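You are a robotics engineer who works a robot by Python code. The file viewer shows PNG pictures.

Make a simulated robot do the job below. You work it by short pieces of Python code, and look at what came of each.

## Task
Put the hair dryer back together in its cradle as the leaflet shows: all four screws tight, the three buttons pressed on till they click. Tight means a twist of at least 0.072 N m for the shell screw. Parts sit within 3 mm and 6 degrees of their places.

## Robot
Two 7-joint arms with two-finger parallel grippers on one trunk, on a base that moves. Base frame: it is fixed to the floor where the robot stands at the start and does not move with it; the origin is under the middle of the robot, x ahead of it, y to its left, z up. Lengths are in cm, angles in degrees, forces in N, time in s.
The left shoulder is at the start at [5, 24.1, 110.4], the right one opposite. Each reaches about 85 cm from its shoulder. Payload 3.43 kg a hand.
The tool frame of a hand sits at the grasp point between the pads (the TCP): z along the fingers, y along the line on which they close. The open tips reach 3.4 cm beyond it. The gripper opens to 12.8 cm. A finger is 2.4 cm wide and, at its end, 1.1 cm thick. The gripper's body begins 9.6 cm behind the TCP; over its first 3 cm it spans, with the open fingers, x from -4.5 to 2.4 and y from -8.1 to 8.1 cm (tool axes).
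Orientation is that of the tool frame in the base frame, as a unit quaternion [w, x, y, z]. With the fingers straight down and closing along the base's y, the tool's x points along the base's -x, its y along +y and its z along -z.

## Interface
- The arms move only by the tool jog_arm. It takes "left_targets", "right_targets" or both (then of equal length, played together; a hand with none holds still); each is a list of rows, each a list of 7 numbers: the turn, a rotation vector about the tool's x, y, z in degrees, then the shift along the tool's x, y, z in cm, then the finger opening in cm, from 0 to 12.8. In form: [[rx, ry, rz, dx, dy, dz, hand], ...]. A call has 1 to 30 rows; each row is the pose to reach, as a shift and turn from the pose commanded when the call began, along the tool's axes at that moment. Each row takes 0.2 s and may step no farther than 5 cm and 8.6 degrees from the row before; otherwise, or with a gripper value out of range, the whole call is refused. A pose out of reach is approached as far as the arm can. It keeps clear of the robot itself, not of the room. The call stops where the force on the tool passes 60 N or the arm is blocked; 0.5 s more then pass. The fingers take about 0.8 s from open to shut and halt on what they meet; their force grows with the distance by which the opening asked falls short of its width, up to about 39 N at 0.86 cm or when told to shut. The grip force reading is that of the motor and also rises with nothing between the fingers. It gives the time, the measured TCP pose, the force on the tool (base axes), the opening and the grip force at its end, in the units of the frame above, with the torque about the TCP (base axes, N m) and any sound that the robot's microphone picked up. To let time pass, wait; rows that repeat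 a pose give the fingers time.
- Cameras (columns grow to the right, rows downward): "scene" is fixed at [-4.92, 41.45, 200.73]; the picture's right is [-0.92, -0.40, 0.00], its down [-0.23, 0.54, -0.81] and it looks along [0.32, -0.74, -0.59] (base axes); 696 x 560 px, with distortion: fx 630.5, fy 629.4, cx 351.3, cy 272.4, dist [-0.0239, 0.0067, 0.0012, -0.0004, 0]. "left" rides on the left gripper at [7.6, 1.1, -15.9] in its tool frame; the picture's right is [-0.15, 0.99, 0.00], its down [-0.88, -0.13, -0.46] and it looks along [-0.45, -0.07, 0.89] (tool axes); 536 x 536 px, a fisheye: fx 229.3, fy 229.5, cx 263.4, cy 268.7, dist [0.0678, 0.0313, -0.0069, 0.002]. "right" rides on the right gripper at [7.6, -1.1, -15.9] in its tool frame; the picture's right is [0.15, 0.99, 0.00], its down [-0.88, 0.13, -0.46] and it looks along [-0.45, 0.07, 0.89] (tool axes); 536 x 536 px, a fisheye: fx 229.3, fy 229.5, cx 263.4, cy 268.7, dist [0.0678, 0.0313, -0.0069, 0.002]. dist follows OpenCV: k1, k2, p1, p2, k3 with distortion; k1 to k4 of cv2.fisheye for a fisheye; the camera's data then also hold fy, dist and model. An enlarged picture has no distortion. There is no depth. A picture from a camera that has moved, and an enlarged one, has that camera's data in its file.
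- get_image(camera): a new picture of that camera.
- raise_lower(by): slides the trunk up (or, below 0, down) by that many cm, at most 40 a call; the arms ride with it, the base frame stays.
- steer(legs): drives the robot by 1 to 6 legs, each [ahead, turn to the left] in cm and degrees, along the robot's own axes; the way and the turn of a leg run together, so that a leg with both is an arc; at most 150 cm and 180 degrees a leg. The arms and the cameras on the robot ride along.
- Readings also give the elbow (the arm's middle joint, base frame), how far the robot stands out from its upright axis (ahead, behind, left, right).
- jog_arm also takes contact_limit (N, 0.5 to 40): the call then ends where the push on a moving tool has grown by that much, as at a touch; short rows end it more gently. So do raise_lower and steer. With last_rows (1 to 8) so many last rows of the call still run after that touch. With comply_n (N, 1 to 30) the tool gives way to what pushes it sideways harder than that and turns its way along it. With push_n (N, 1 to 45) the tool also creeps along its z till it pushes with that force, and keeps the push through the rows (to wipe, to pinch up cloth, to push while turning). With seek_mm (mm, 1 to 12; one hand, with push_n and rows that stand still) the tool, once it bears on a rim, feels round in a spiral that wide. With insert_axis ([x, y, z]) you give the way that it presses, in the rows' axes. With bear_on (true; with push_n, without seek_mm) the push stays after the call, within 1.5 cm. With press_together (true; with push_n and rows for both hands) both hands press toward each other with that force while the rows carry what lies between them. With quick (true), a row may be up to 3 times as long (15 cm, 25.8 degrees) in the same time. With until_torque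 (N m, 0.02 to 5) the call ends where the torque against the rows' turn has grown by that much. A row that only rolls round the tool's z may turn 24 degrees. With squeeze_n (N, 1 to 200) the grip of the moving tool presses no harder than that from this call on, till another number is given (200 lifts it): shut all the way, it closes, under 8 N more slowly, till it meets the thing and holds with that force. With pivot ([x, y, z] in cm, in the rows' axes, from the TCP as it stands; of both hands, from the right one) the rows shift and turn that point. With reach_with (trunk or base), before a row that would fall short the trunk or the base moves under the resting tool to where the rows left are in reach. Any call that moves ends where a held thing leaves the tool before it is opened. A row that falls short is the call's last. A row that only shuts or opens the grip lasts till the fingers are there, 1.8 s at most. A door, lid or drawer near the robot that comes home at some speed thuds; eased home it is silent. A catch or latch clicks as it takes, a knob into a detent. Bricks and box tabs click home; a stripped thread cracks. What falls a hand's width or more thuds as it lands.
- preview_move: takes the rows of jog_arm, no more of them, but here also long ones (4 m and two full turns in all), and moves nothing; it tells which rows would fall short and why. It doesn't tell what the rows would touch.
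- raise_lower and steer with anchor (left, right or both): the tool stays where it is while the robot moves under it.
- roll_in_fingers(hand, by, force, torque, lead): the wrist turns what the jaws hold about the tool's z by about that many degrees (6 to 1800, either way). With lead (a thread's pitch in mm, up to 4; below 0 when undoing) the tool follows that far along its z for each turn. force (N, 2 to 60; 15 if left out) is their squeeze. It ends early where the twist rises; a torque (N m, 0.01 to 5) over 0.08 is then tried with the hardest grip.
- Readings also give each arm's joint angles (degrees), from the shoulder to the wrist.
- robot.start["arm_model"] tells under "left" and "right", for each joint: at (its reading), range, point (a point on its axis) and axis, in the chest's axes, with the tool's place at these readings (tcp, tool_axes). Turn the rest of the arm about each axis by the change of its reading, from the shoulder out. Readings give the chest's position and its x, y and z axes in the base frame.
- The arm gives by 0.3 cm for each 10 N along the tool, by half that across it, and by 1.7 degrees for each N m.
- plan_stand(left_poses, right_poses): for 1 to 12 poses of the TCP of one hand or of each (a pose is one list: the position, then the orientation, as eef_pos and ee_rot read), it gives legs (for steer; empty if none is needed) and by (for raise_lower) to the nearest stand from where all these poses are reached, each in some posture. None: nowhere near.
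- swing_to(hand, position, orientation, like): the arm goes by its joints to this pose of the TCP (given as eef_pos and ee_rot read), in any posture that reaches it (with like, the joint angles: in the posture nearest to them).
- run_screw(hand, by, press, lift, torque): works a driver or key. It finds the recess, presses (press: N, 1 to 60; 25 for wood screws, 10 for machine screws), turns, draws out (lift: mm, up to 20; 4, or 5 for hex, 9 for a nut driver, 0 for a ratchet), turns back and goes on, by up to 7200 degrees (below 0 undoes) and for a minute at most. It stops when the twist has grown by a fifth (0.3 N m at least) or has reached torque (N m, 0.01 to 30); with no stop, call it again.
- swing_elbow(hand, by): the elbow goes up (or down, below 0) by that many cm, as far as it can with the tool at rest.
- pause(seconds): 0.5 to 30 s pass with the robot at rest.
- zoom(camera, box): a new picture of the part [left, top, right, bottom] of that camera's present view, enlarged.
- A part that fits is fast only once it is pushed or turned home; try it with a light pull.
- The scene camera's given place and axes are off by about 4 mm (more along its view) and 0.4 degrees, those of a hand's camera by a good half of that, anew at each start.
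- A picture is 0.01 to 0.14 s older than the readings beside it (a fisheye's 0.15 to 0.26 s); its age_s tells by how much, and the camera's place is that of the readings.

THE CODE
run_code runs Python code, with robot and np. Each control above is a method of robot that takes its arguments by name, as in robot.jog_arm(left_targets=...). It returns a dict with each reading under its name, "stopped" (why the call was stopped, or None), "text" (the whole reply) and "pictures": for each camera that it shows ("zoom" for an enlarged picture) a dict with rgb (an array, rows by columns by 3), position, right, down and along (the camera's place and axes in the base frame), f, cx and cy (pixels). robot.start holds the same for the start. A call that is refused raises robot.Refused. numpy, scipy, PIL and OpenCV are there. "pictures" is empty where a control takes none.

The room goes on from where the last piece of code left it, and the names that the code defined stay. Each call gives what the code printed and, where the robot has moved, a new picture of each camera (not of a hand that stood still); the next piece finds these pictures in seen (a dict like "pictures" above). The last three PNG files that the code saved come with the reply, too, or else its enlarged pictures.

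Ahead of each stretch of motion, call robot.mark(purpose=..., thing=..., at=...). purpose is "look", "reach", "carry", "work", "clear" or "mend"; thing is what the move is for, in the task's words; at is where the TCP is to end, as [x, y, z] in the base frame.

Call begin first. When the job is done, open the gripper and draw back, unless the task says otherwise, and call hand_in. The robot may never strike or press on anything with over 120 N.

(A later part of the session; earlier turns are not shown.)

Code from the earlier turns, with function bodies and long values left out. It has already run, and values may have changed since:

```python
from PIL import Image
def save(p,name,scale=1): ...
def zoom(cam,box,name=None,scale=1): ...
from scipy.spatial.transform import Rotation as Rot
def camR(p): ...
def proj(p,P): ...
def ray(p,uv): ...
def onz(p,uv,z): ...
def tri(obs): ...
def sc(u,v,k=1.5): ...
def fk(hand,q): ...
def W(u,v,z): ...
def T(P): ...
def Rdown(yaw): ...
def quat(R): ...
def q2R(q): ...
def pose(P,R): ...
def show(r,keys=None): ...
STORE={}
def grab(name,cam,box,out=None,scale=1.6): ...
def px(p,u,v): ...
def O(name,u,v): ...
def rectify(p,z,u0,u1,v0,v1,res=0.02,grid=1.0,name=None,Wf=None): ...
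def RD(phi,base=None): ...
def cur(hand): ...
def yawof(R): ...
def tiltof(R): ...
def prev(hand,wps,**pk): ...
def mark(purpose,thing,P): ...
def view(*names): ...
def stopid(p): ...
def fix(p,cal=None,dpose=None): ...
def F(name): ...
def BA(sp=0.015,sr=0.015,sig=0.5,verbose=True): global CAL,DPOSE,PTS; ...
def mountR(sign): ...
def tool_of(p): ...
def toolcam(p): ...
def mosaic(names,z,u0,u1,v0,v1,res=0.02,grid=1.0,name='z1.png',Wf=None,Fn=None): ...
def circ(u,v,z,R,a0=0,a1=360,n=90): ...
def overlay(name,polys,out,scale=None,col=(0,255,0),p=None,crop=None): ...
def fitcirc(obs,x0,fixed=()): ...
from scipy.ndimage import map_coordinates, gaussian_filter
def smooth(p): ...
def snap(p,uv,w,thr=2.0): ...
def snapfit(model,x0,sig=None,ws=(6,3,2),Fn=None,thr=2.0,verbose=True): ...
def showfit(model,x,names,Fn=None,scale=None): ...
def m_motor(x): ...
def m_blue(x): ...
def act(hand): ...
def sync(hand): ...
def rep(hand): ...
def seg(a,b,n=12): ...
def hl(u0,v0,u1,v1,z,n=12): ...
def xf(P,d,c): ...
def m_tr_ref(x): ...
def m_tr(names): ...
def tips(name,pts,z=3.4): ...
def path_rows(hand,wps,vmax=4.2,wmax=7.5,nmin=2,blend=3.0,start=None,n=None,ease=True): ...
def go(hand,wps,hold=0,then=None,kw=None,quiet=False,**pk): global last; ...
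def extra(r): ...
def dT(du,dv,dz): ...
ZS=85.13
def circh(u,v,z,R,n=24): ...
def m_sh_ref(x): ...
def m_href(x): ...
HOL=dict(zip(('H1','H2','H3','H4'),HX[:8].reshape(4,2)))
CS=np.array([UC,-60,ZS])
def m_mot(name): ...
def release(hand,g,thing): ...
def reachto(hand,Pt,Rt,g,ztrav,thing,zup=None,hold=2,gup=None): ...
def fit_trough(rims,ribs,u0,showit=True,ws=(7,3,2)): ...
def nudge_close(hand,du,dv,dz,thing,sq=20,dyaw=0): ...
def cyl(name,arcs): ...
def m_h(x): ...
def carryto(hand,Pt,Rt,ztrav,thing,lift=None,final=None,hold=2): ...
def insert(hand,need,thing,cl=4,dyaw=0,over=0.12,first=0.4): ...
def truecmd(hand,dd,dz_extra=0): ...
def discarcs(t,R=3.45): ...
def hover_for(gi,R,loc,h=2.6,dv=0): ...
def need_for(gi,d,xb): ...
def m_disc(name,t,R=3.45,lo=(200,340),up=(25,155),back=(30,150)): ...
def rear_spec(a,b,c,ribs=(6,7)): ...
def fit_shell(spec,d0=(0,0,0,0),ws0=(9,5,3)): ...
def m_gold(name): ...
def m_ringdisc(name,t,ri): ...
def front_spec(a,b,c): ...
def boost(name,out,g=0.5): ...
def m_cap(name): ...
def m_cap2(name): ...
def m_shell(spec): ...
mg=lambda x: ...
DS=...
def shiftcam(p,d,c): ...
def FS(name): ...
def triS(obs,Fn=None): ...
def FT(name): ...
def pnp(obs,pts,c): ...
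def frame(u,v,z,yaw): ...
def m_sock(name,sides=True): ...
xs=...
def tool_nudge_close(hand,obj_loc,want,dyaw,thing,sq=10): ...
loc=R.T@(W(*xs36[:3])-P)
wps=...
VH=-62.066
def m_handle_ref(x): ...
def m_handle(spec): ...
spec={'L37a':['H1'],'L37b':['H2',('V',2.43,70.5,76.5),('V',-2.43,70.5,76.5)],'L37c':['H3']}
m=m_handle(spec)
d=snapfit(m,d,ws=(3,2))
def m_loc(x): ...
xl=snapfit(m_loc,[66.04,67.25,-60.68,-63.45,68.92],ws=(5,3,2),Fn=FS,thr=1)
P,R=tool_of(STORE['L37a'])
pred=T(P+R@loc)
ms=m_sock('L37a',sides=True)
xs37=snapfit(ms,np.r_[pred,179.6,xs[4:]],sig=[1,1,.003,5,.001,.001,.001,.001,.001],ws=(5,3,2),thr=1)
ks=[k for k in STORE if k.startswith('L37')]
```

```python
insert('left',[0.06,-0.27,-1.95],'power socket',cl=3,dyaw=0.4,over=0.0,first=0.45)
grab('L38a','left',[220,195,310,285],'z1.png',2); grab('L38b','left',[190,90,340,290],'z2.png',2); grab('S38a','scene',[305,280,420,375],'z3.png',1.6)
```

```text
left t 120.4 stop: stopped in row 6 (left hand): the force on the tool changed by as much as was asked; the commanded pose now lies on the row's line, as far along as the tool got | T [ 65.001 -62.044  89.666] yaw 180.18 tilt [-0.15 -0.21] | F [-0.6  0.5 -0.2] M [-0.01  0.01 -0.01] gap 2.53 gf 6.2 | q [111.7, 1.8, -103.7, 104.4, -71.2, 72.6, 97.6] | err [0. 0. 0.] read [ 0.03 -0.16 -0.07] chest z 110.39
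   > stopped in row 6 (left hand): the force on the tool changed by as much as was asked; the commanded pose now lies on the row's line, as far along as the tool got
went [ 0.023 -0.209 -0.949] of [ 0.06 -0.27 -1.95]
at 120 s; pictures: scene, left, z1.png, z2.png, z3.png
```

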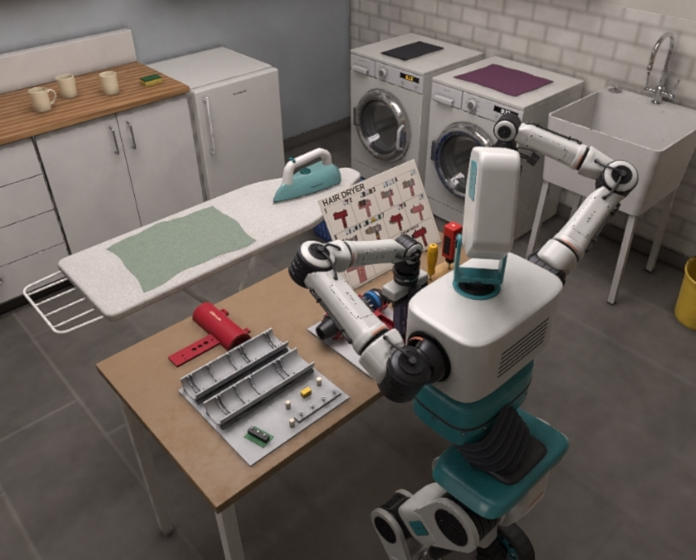

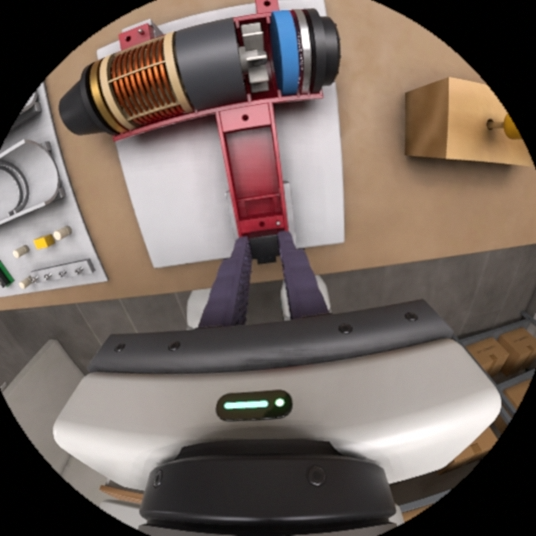

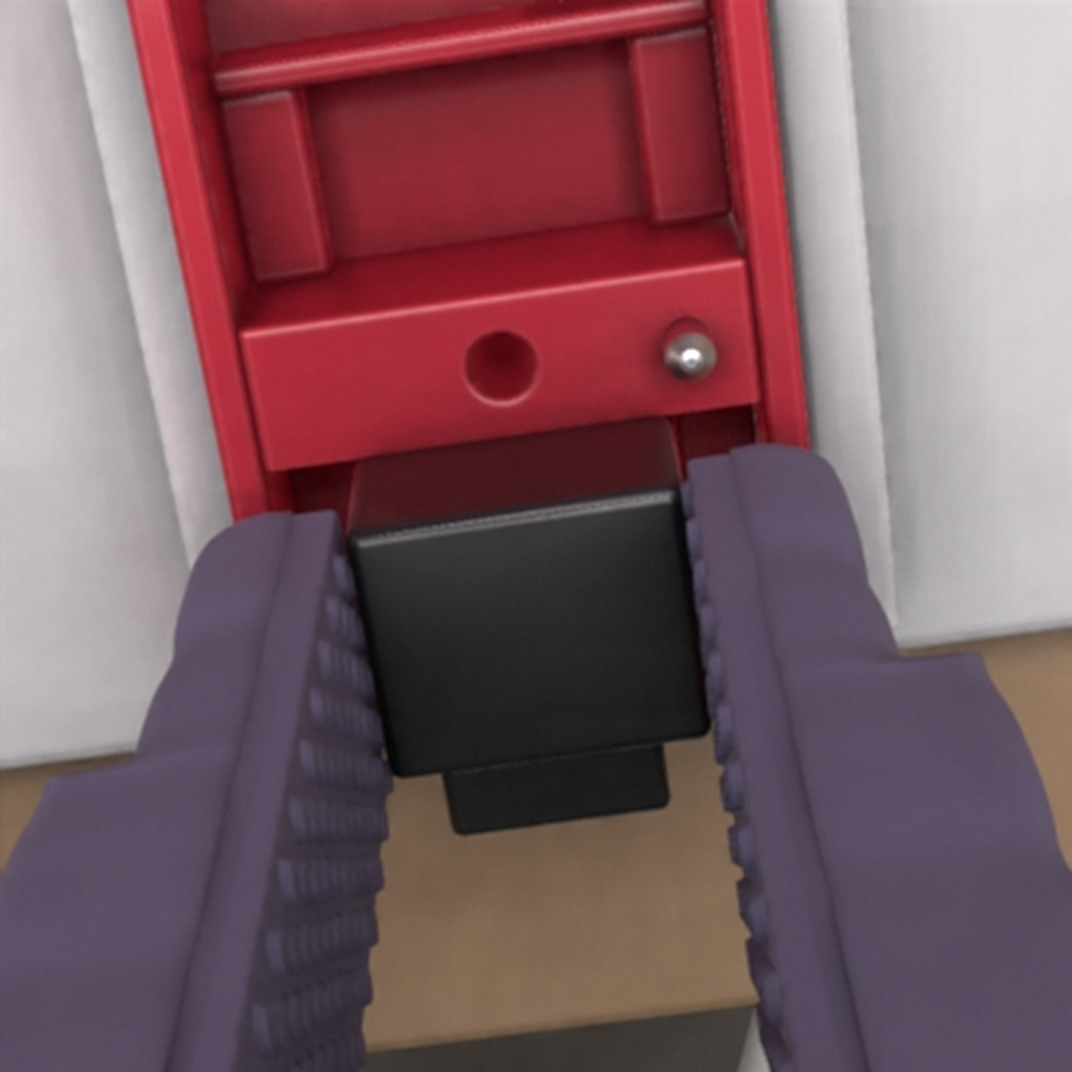

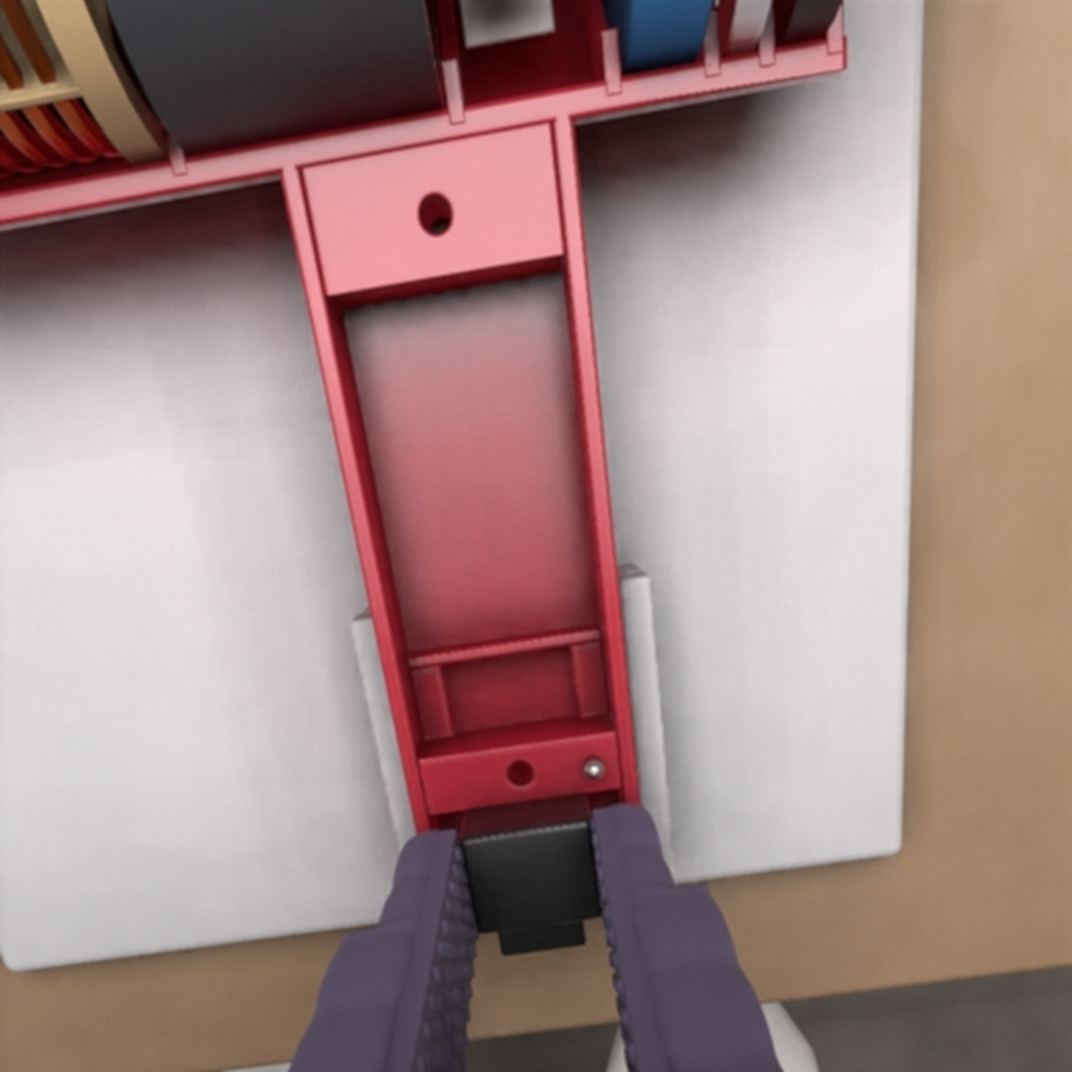

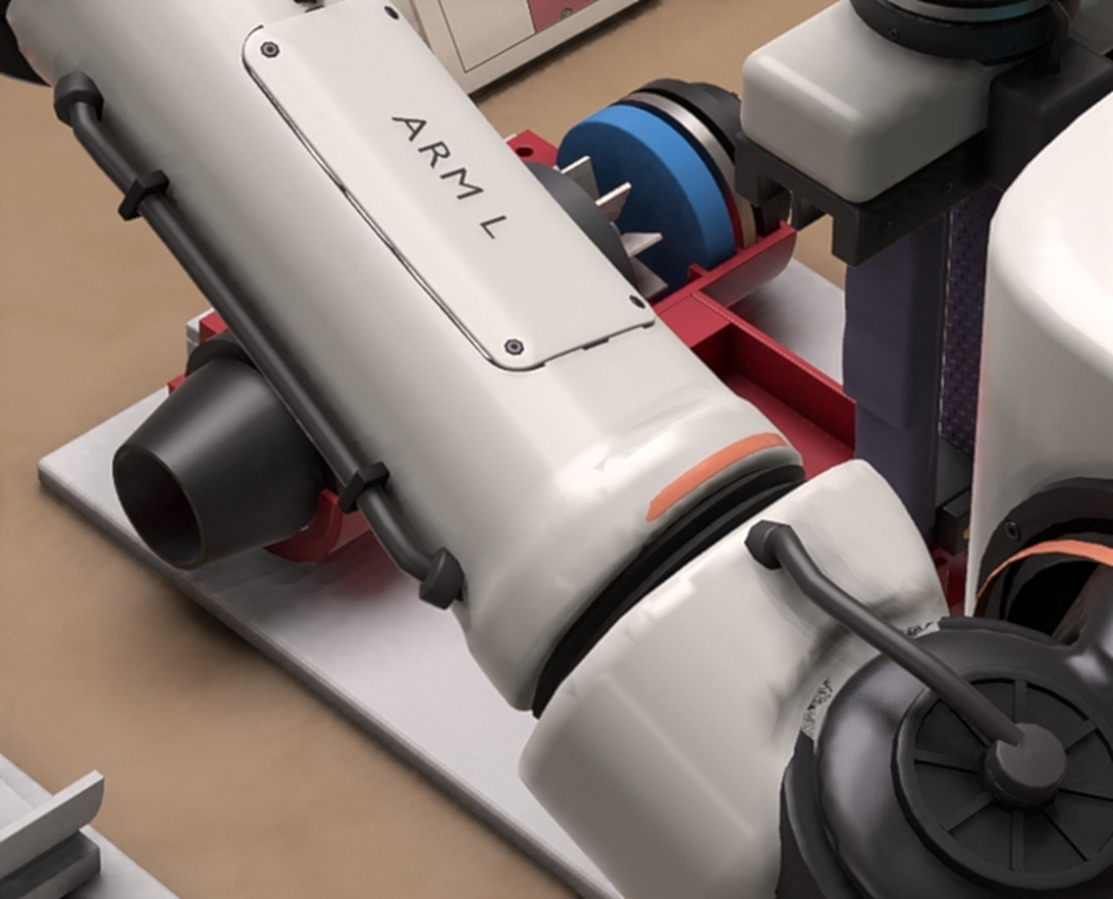

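```python
grab('L38c','left',[140,20,380,200],None,1.6)
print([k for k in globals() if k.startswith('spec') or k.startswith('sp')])
try: print(spec)
except Exception as e: print(e)
```

```text
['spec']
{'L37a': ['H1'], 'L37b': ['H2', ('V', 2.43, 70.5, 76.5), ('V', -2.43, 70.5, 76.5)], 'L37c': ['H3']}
at 120 s; pictures: 332_zoom.png
```

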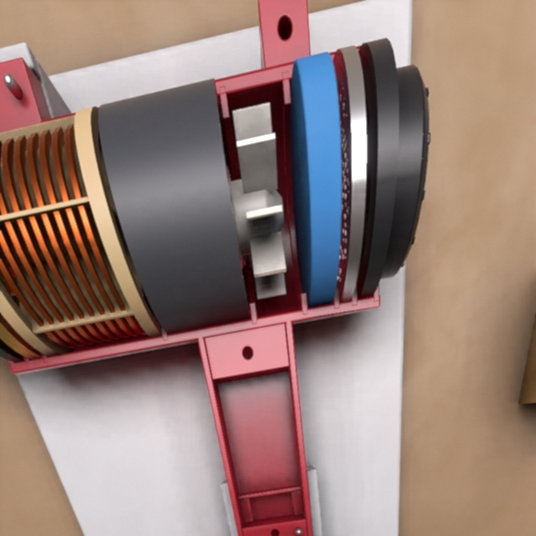

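```python
spec={'L38a': ['H1',('U',66.046,1.9),('U',67.226,1.9)], 'L38b': ['H2', ('V', 2.40, 70.5, 76.5), ('V', -2.40, 70.5, 76.5)], 'L38c': ['H3']}
m=m_handle(spec); d=snapfit(m,[0.016,-0.2,-0.02,0.05],sig=[.3,.3,.3,.3],ws=(12,6,3,2))
x0=xs37.copy(); x0[:4]+=[0.023,-0.209,-0.949,0.43]
ms=m_sock('L38a'); xs=snapfit(ms,x0,sig=[.3,.3,.05,1,.001,.001,.001,.001,.001],ws=(6,3,2))
print('socket rel shell', xf(W(*xs[:3])[None],-d,CS)[0] is None, T(xf(W(*xs[:3])[None],-d,CS)[0]), xs[3]-d[3])
overlay('L38a',[P for n,P in m(d) if n=='L38a']+[P for n,P in ms(xs)],'z1.png',scale=2)
print(robot.pause(seconds=0.5)['text'][:0] if False else '')
```

```text
fit [-0.064 -0.114  0.031 -0.023] | per edge (n,mean,sd): 21/-0.7/0.6 24/-0.4/0.1 24/0.1/0.1 12/-0.8/0.5 12/0.2/0.1 9/-0.1/0.1 10/-0.2/0.1
fit [ 64.897 -62.185  86.797 180.246   1.054   1.289   0.638   0.893   1.78 ] | per edge (n,mean,sd): 5/0.3/0.0 5/-0.5/0.1 12/0.3/0.1 5/-0.2/0.1 5/0.2/0.0 12/0.0/0.1 12/0.1/0.4 12/-0.0/0.3
socket rel shell False [ 64.962 -62.078  86.766] 180.26827284746005
at 120 s; pictures: z1.png
```

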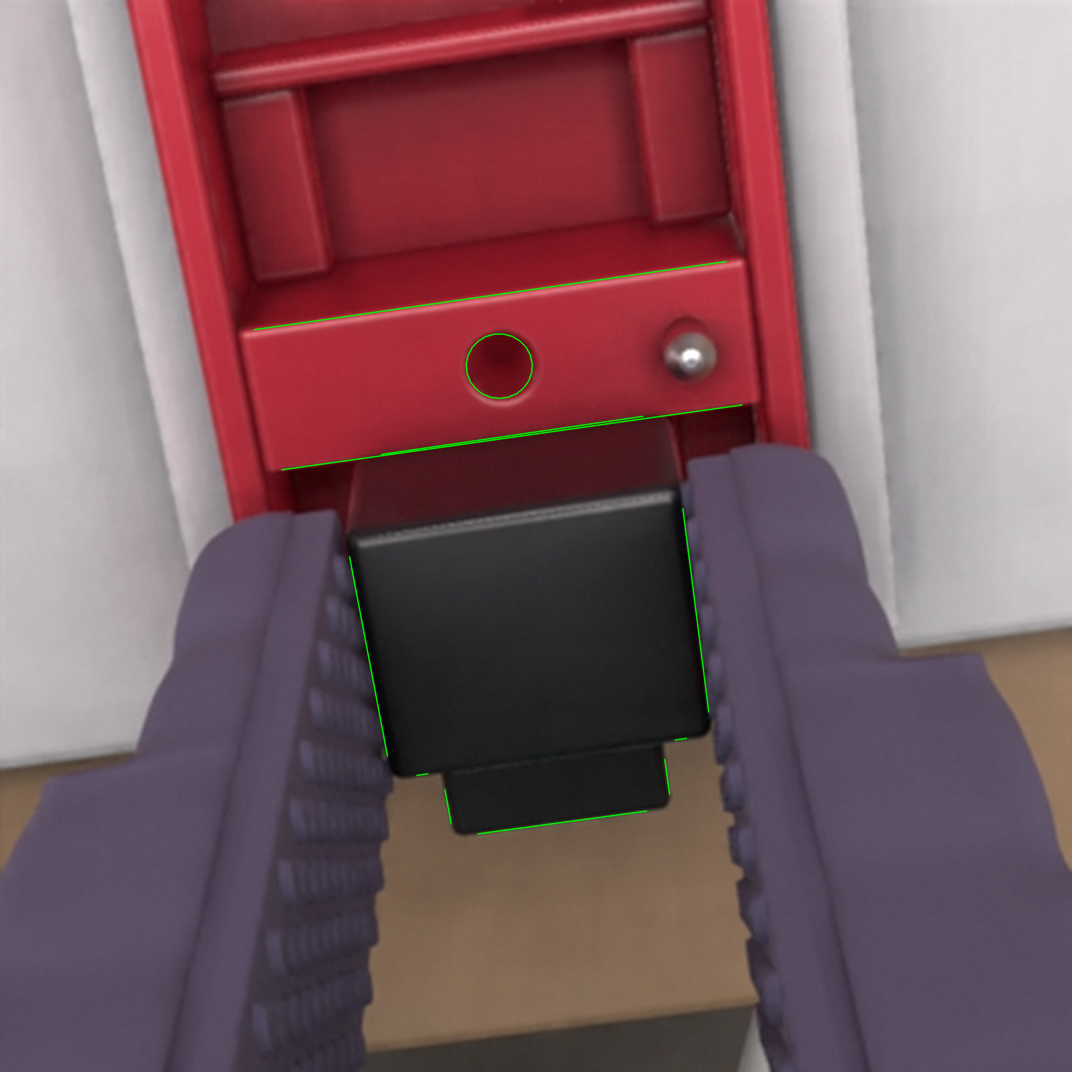

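```python
insert('left',[-0.05,0.0,-1.05],'power socket',cl=3,dyaw=-0.2,over=0.0,first=0.05)
grab('L39a','left',[220,195,310,285],'z1.png',2); grab('L39b','left',[190,90,340,290],None,2);grab('L39c','left',[140,20,380,200],None,1.6)
```

```text
left t 121.6 stop: stopped in row 3 (left hand): the force on the tool changed by as much as was asked; the commanded pose now lies on the row's line, as far along as the tool got | T [ 65.032 -62.046  89.616] yaw 180.18 tilt [-0.15 -0.22] | F [0.7 0.5 0. ] M [ 0.01 -0.02  0.03] gap 2.53 gf 5.6 | q [111.6, 1.8, -103.8, 104.4, -71.3, 72.6, 97.5] | err [0. 0. 0.] read [ 0.02 -0.16 -0.07] chest z 110.4
   > stopped in row 3 (left hand): the force on the tool changed by as much as was asked; the commanded pose now lies on the row's line, as far along as the tool got
went [ 0.031 -0.002 -0.05 ] of [-0.05  0.   -1.05]
at 122 s; pictures: scene, z1.png
```

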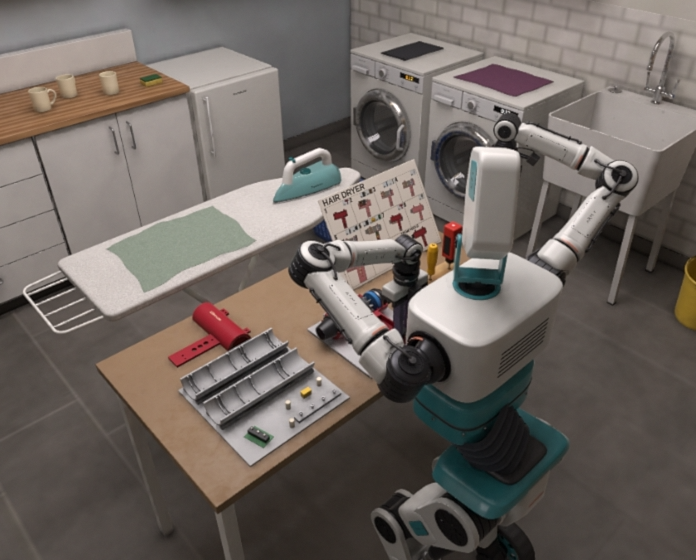

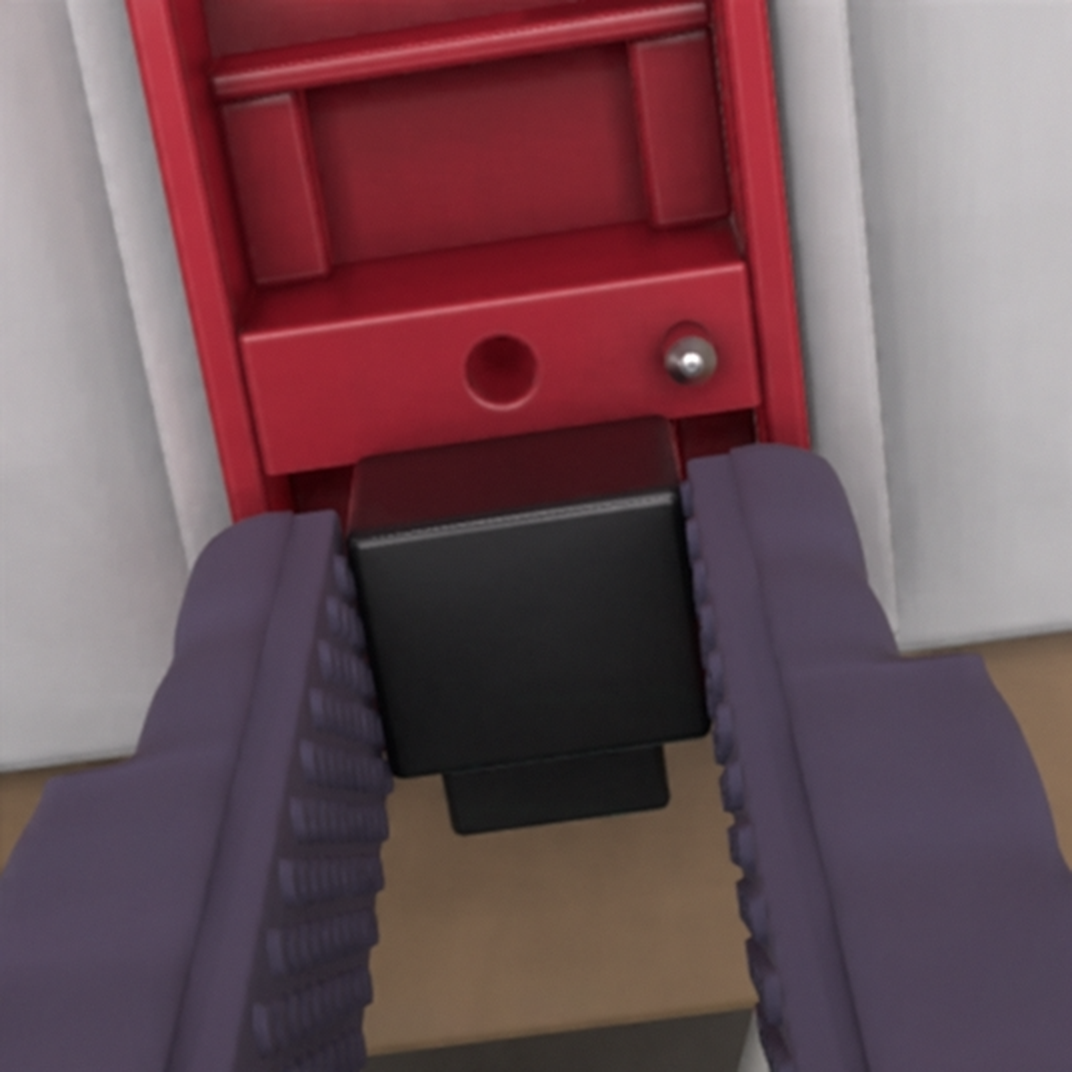

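```python
P0,R0=sync('left'); R=Rot.from_euler('z',-0.15,degrees=True).as_matrix()@R0
Pt=P0+dT(-0.10,0,-1.02); mark('carry','power socket',Pt)
go('left',[(P0+dT(-0.10,0,0.10),R,0,0.1),(P0+dT(-0.10,0,-0.1),R,0,0.2),(Pt,R,0,0.45)],hold=1,blend=0.0,kw=dict(contact_limit=3))
print('went',T(act('left')[0]-P0))
grab('L40a','left',[220,195,310,285],'z1.png',2); grab('L40b','left',[190,90,340,290],None,2);grab('L40c','left',[140,20,380,200],None,1.6)
```

```text
left t 123.1 stop: stopped in row 5 (left hand): the force on the tool changed by as much as was asked; the commanded pose now lies on the row's line, as far along as the tool got | T [ 65.003 -62.106  89.59 ] yaw 180.27 tilt [-0.03 -0.18] | F [-0.4 -0.8  0.3] M [ 0.   -0.03 -0.01] gap 2.53 gf 5.6 | q [111.7, 1.8, -103.8, 104.6, -71.4, 72.5, 97.7] | err [0. 0. 0.] read [-0.12  0.03 -0.04] chest z 110.39
   > stopped in row 5 (left hand): the force on the tool changed by as much as was asked; the commanded pose now lies on the row's line, as far along as the tool got
went [-0.029 -0.059 -0.026]
at 123 s; pictures: scene, z1.png
```

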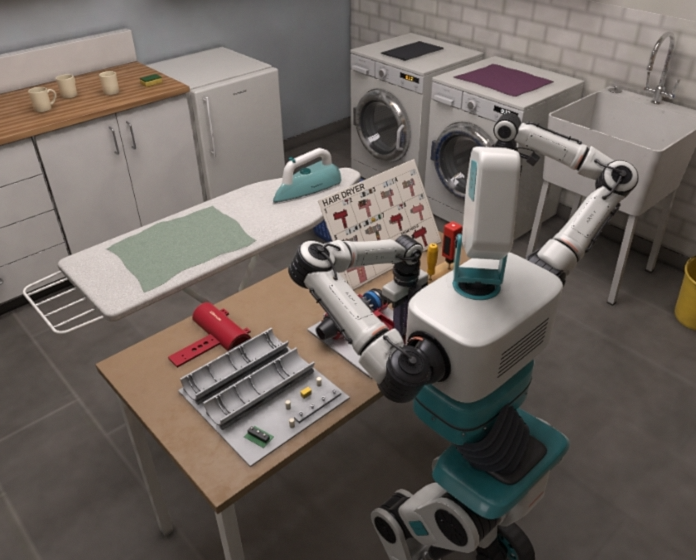

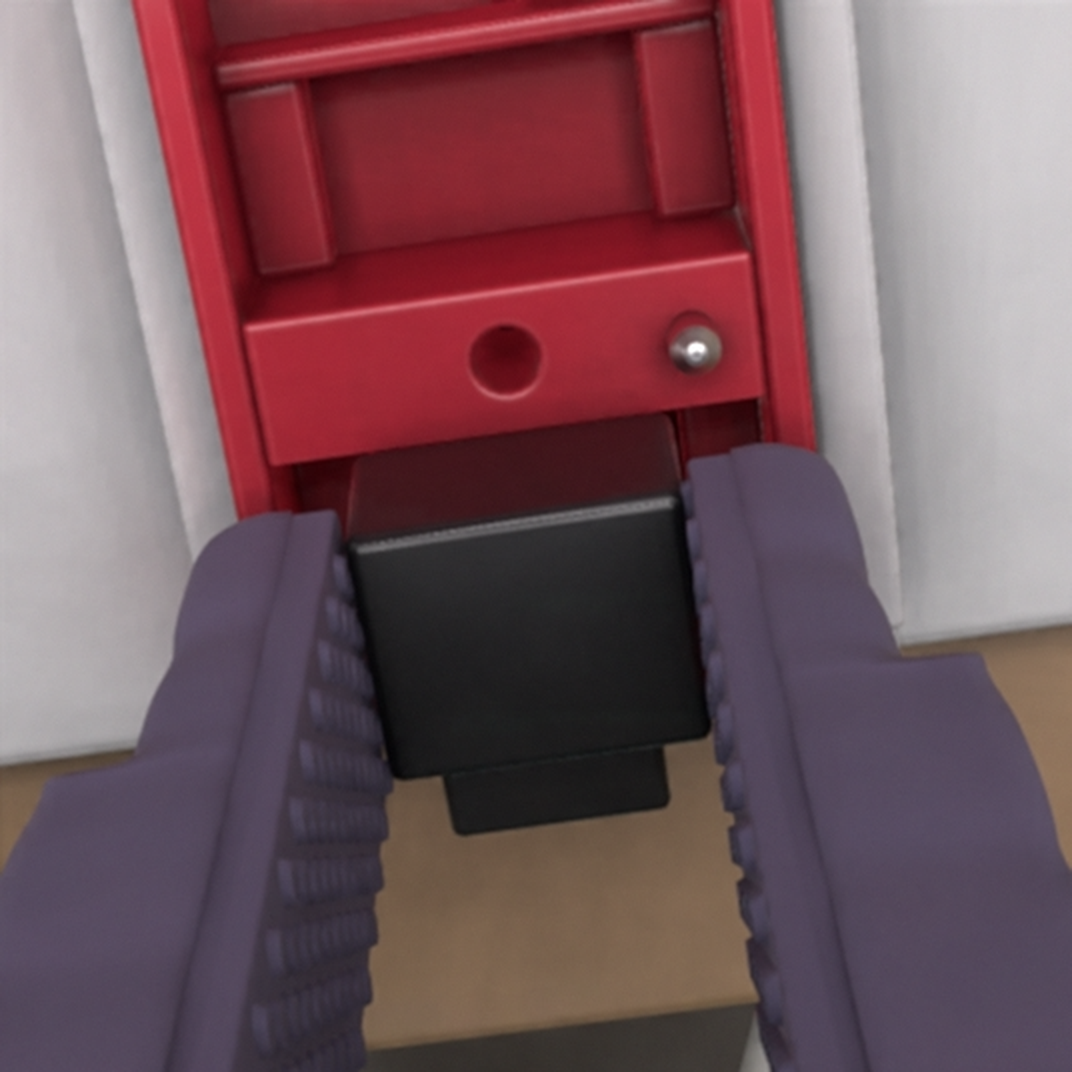

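```python
def m_sock6(name,top=True):
    def m(x):
        u,v,z,yaw,pit,hl_,hw,nl,nw,h,tb=x; f0=frame(u,v,z,yaw); e=0.2; a=np.radians(pit)
        f=lambda X,Y,Z=0: f0(X*np.cos(a)+Z*np.sin(a),Y,-X*np.sin(a)+Z*np.cos(a))   # pit>0: nose (+x) down
        L=[seg(f(hl_,hw-e),f(hl_,nw+0.1),5),seg(f(hl_,-hw+e),f(hl_,-nw-0.1),5),seg(f(hl_+nl,-nw+e,-0.1),f(hl_+nl,nw-e,-0.1)),
           seg(f(hl_+0.2,nw,-0.1),f(hl_+nl-0.12,nw,-0.1),5),seg(f(hl_+0.2,-nw,-0.1),f(hl_+nl-0.12,-nw,-0.1),5),seg(f(-hl_,-hw+e,-h),f(-hl_,hw-e,-h)),
           seg(f(-hl_+e,hw),f(hl_-e,hw)),seg(f(-hl_+e,-hw),f(hl_-e,-hw))]
        if top: L+=[seg(f(-hl_+tb,-hw+e),f(-hl_+tb,hw-e))]
        return [(name,P) for P in L]
    return m
import matplotlib; matplotlib.use('Agg'); import matplotlib.pyplot as plt
fig,ax=plt.subplots(3,1,figsize=(11,11))
for n in ['L37a','L38a','L39a','L40a']:
    im=STORE[n]['rgb'].astype(float)
    # profile along the socket's centre line, averaged along the edge direction
    ys=np.arange(195,430,0.25); pr=0
    for dx in np.arange(-40,41,2):
        pr=pr+np.stack([map_coordinates(im[...,c],[ys-0.138*dx,257+(ys-215)*0.12+dx],order=1) for c in range(3)],-1)/41
    ax[0].plot(ys,pr[:,0],label=n); ax[1].plot(ys,pr[:,1]); ax[2].plot(ys,pr[:,0])
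ax[0].set_xlim(200,235); ax[1].set_xlim(240,275); ax[2].set_xlim(365,425); ax[0].legend()
for a in ax: a.grid()
fig.savefig('z1.png'); plt.close(fig)
```

```text
Traceback (most recent call last):
  File "code90", line 11, in <module>
    import matplotlib; matplotlib.use('Agg'); import matplotlib.pyplot as plt
    ^^^^^^^^^^^^^^^^^
ModuleNotFoundError: No module named 'matplotlib'
at 123 s; pictures: none, as the robot has not moved
```

```python
ims=[]
for n in ['L37a','L38a','L39a','L40a']:
    im=STORE[n]['rgb']; im=(255*(im/255.)**0.55).astype(np.uint8)
    ims.append(np.array(Image.fromarray(im[195:430,280:365]).resize((85*4,235*4),Image.LANCZOS)))
Image.fromarray(np.hstack(ims)).save('z1.png')
ims=[]
for n in ['L37a','L38a','L39a','L40a']:
    im=STORE[n]['rgb']; im=(255*(im/255.)**0.55).astype(np.uint8)
    ims.append(np.array(Image.fromarray(im[205:430,160:245]).resize((85*4,225*4),Image.LANCZOS)))
Image.fromarray(np.hstack(ims)).save('z2.png')
```

```text
at 123 s; pictures: z1.png, z2.png
```

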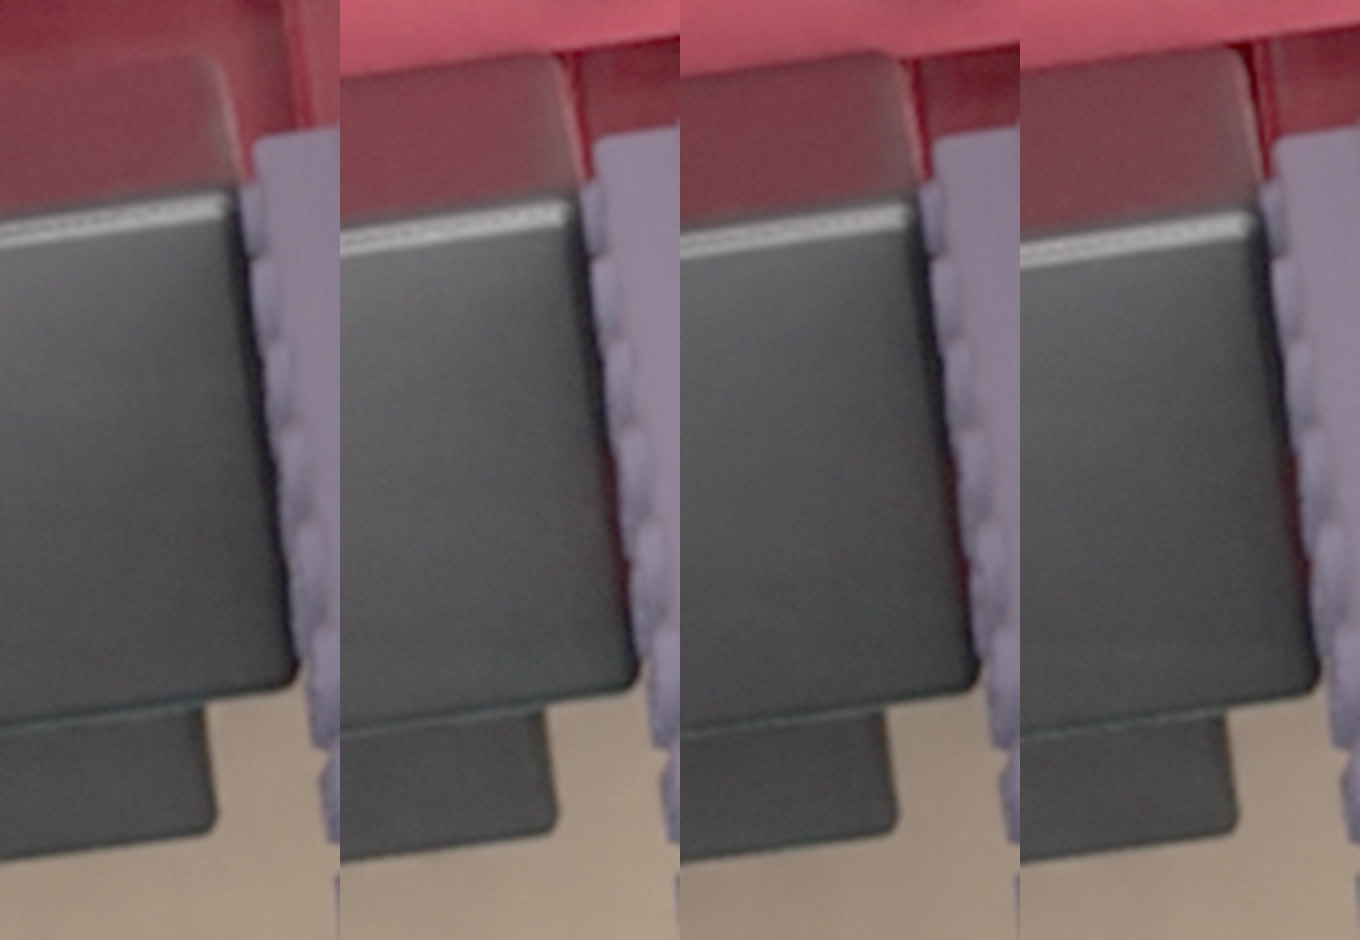

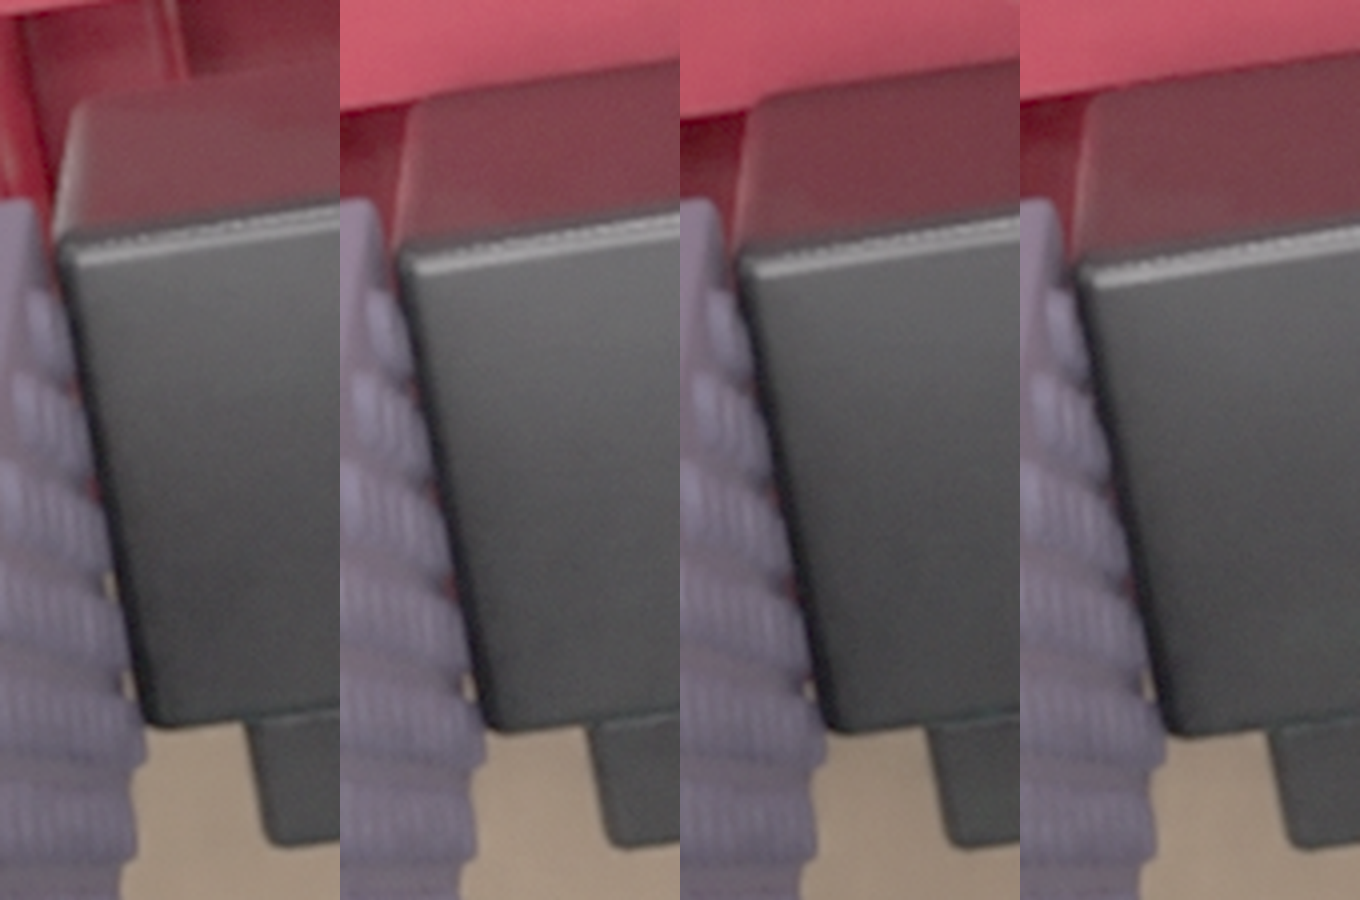

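```python
P0,R0=sync('left')
Pt=P0+dT(-0.10,-0.02,0.12); mark('mend','power socket',Pt)
go('left',[(Pt,R0,0,0.15)],hold=2)
print('went',T(act('left')[0]-P0))
grab('L41a','left',[220,195,310,285],'z1.png',2); grab('L41b','left',[190,90,340,290],None,2);grab('L41c','left',[140,20,380,200],None,1.6)
for k in ('L40','L41'):
    spec={k+'a': ['H1',('U',67.226,1.9)], k+'b': ['H2', ('V', 2.40, 70.5, 76.5), ('V', -2.40, 70.5, 76.5)], k+'c': ['H3']}
    m=m_handle(spec); d=snapfit(m,[0,-0.15,0,0.0],sig=[.3,.3,.3,.3],ws=(14,6,3,2))
    Pk,Rk=tool_of(STORE[k+'a']); print(k,'TCP rel shell',T(xf(Pk[None],-d,CS)[0]))
overlay('L41a',[P for n,P in m(d) if n=='L41a'],'z1.png',scale=2)
```

```text
left t 124.2 stop: None | T [ 64.772 -62.137  89.75 ] yaw 180.35 tilt [-0.11 -0.24] | F [-0.1 -0.  -0.1] M [-0.02  0.   -0.02] gap 2.53 gf 6.3 | q [111.8, 1.7, -103.6, 104.8, -71.3, 72.6, 98.1] | err [-0.13 -0.01  0.04] read [-0.04  0.06 -0.05] chest z 110.4
   > left_mean force: [0.37, -0.08, -0.58]
   > right_mean force: [-0.14, -0.07, -0.01]
went [-0.231 -0.031  0.16 ]
fit [ 0.005 -0.196  0.018  0.065] | per edge (n,mean,sd): 22/-0.7/0.4 24/-0.3/0.1 24/0.1/0.1 12/0.0/0.1 9/-0.2/0.1 10/-0.1/0.1
L40 TCP rel shell [ 64.996 -61.891  89.572]
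fit [-0.016 -0.13   0.103  0.159] | per edge (n,mean,sd): 22/-0.7/0.4 24/-0.3/0.1 24/0.1/0.1 12/0.1/0.0 9/-0.2/0.2 9/-0.2/0.2
L41 TCP rel shell [ 64.782 -61.962  89.647]
at 124 s; pictures: scene, z1.png
```

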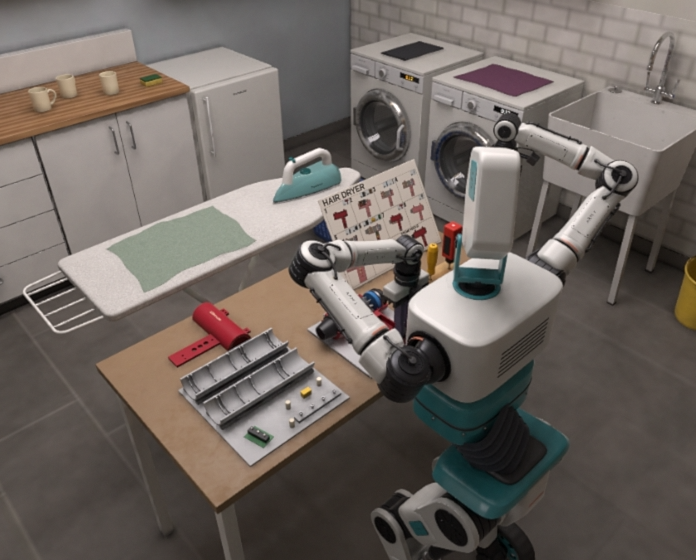

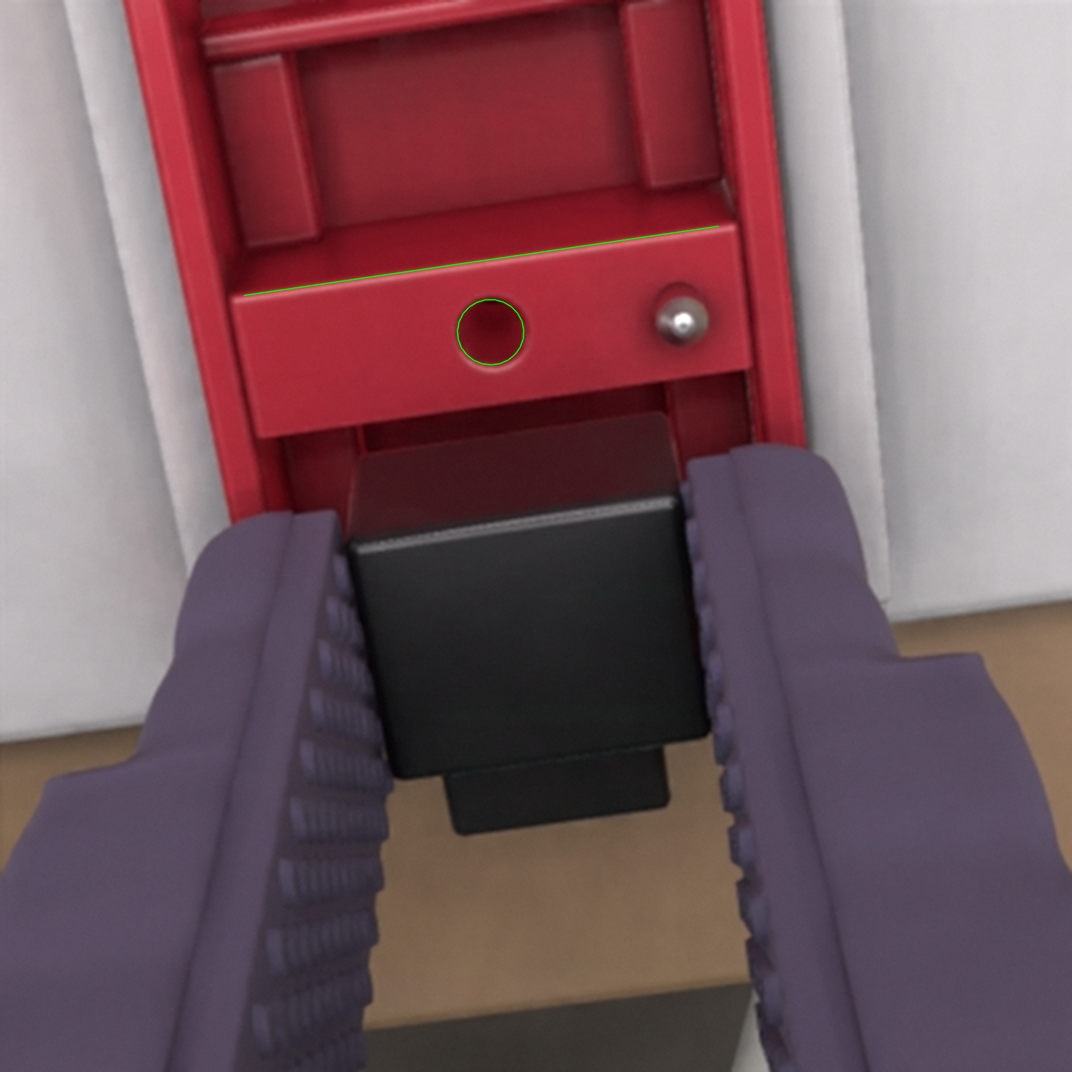

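```python
P0,R0=sync('left'); R=Rot.from_euler('z',-0.15,degrees=True).as_matrix()@R0
Pt=P0+dT(0.09,0.025,-1.05); mark('carry','power socket',Pt)
go('left',[(P0+dT(0.09,0.025,0.0),R,0,0.1),(P0+dT(0.09,0.025,-0.2),R,0,0.15),(Pt,R,0,0.45)],hold=2,blend=0.0,kw=dict(contact_limit=3))
print('went',T(act('left')[0]-P0))
def shellrel(k,d0=(0,-0.15,0,0),show=True):
    grab(k+'a','left',[220,195,310,285],None,2); grab(k+'b','left',[190,90,340,290],None,2);grab(k+'c','left',[140,20,380,200],None,1.6)
    spec={k+'a': ['H1',('U',67.226,1.9)], k+'b': ['H2', ('V', 2.40, 70.5, 76.5), ('V', -2.40, 70.5, 76.5)], k+'c': ['H3']}
    m=m_handle(spec); d=snapfit(m,d0,sig=[.3,.3,.3,.3],ws=(14,6,3,2))
    Pk,Rk=tool_of(STORE[k+'a']); print(k,'TCP rel shell',T(xf(Pk[None],-d,CS)[0]))
    overlay(k+'a',[P for n,P in m(d) if n==k+'a'],'z1.png',scale=2); return d
d=shellrel('L42')
```

```text
left t 125.8 stop: stopped in row 5 (left hand): the force on the tool changed by as much as was asked; the commanded pose now lies on the row's line, as far along as the tool got | T [ 64.898 -62.104  89.569] yaw 179.69 tilt [-0.09 -0.18] | F [ 0.2  0.5 -0.6] M [-0.04 -0.02  0.  ] gap 2.53 gf 6.4 | q [111.5, 1.7, -103.8, 104.6, -71.5, 72.5, 97.3] | err [0. 0. 0.] read [-0.1  -0.15 -0.06] chest z 110.4
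   > stopped in row 5 (left hand): the force on the tool changed by as much as was asked; the commanded pose now lies on the row's line, as far along as the tool got
went [ 0.126  0.032 -0.181]
fit [-0.065 -0.151  0.089  0.006] | per edge (n,mean,sd): 22/-0.8/0.6 24/-0.4/0.1 24/0.1/0.1 12/0.1/0.1 9/-0.2/0.1 8/-0.2/0.0
L42 TCP rel shell [ 64.963 -61.951  89.48 ]
at 126 s; pictures: scene, z1.png
```

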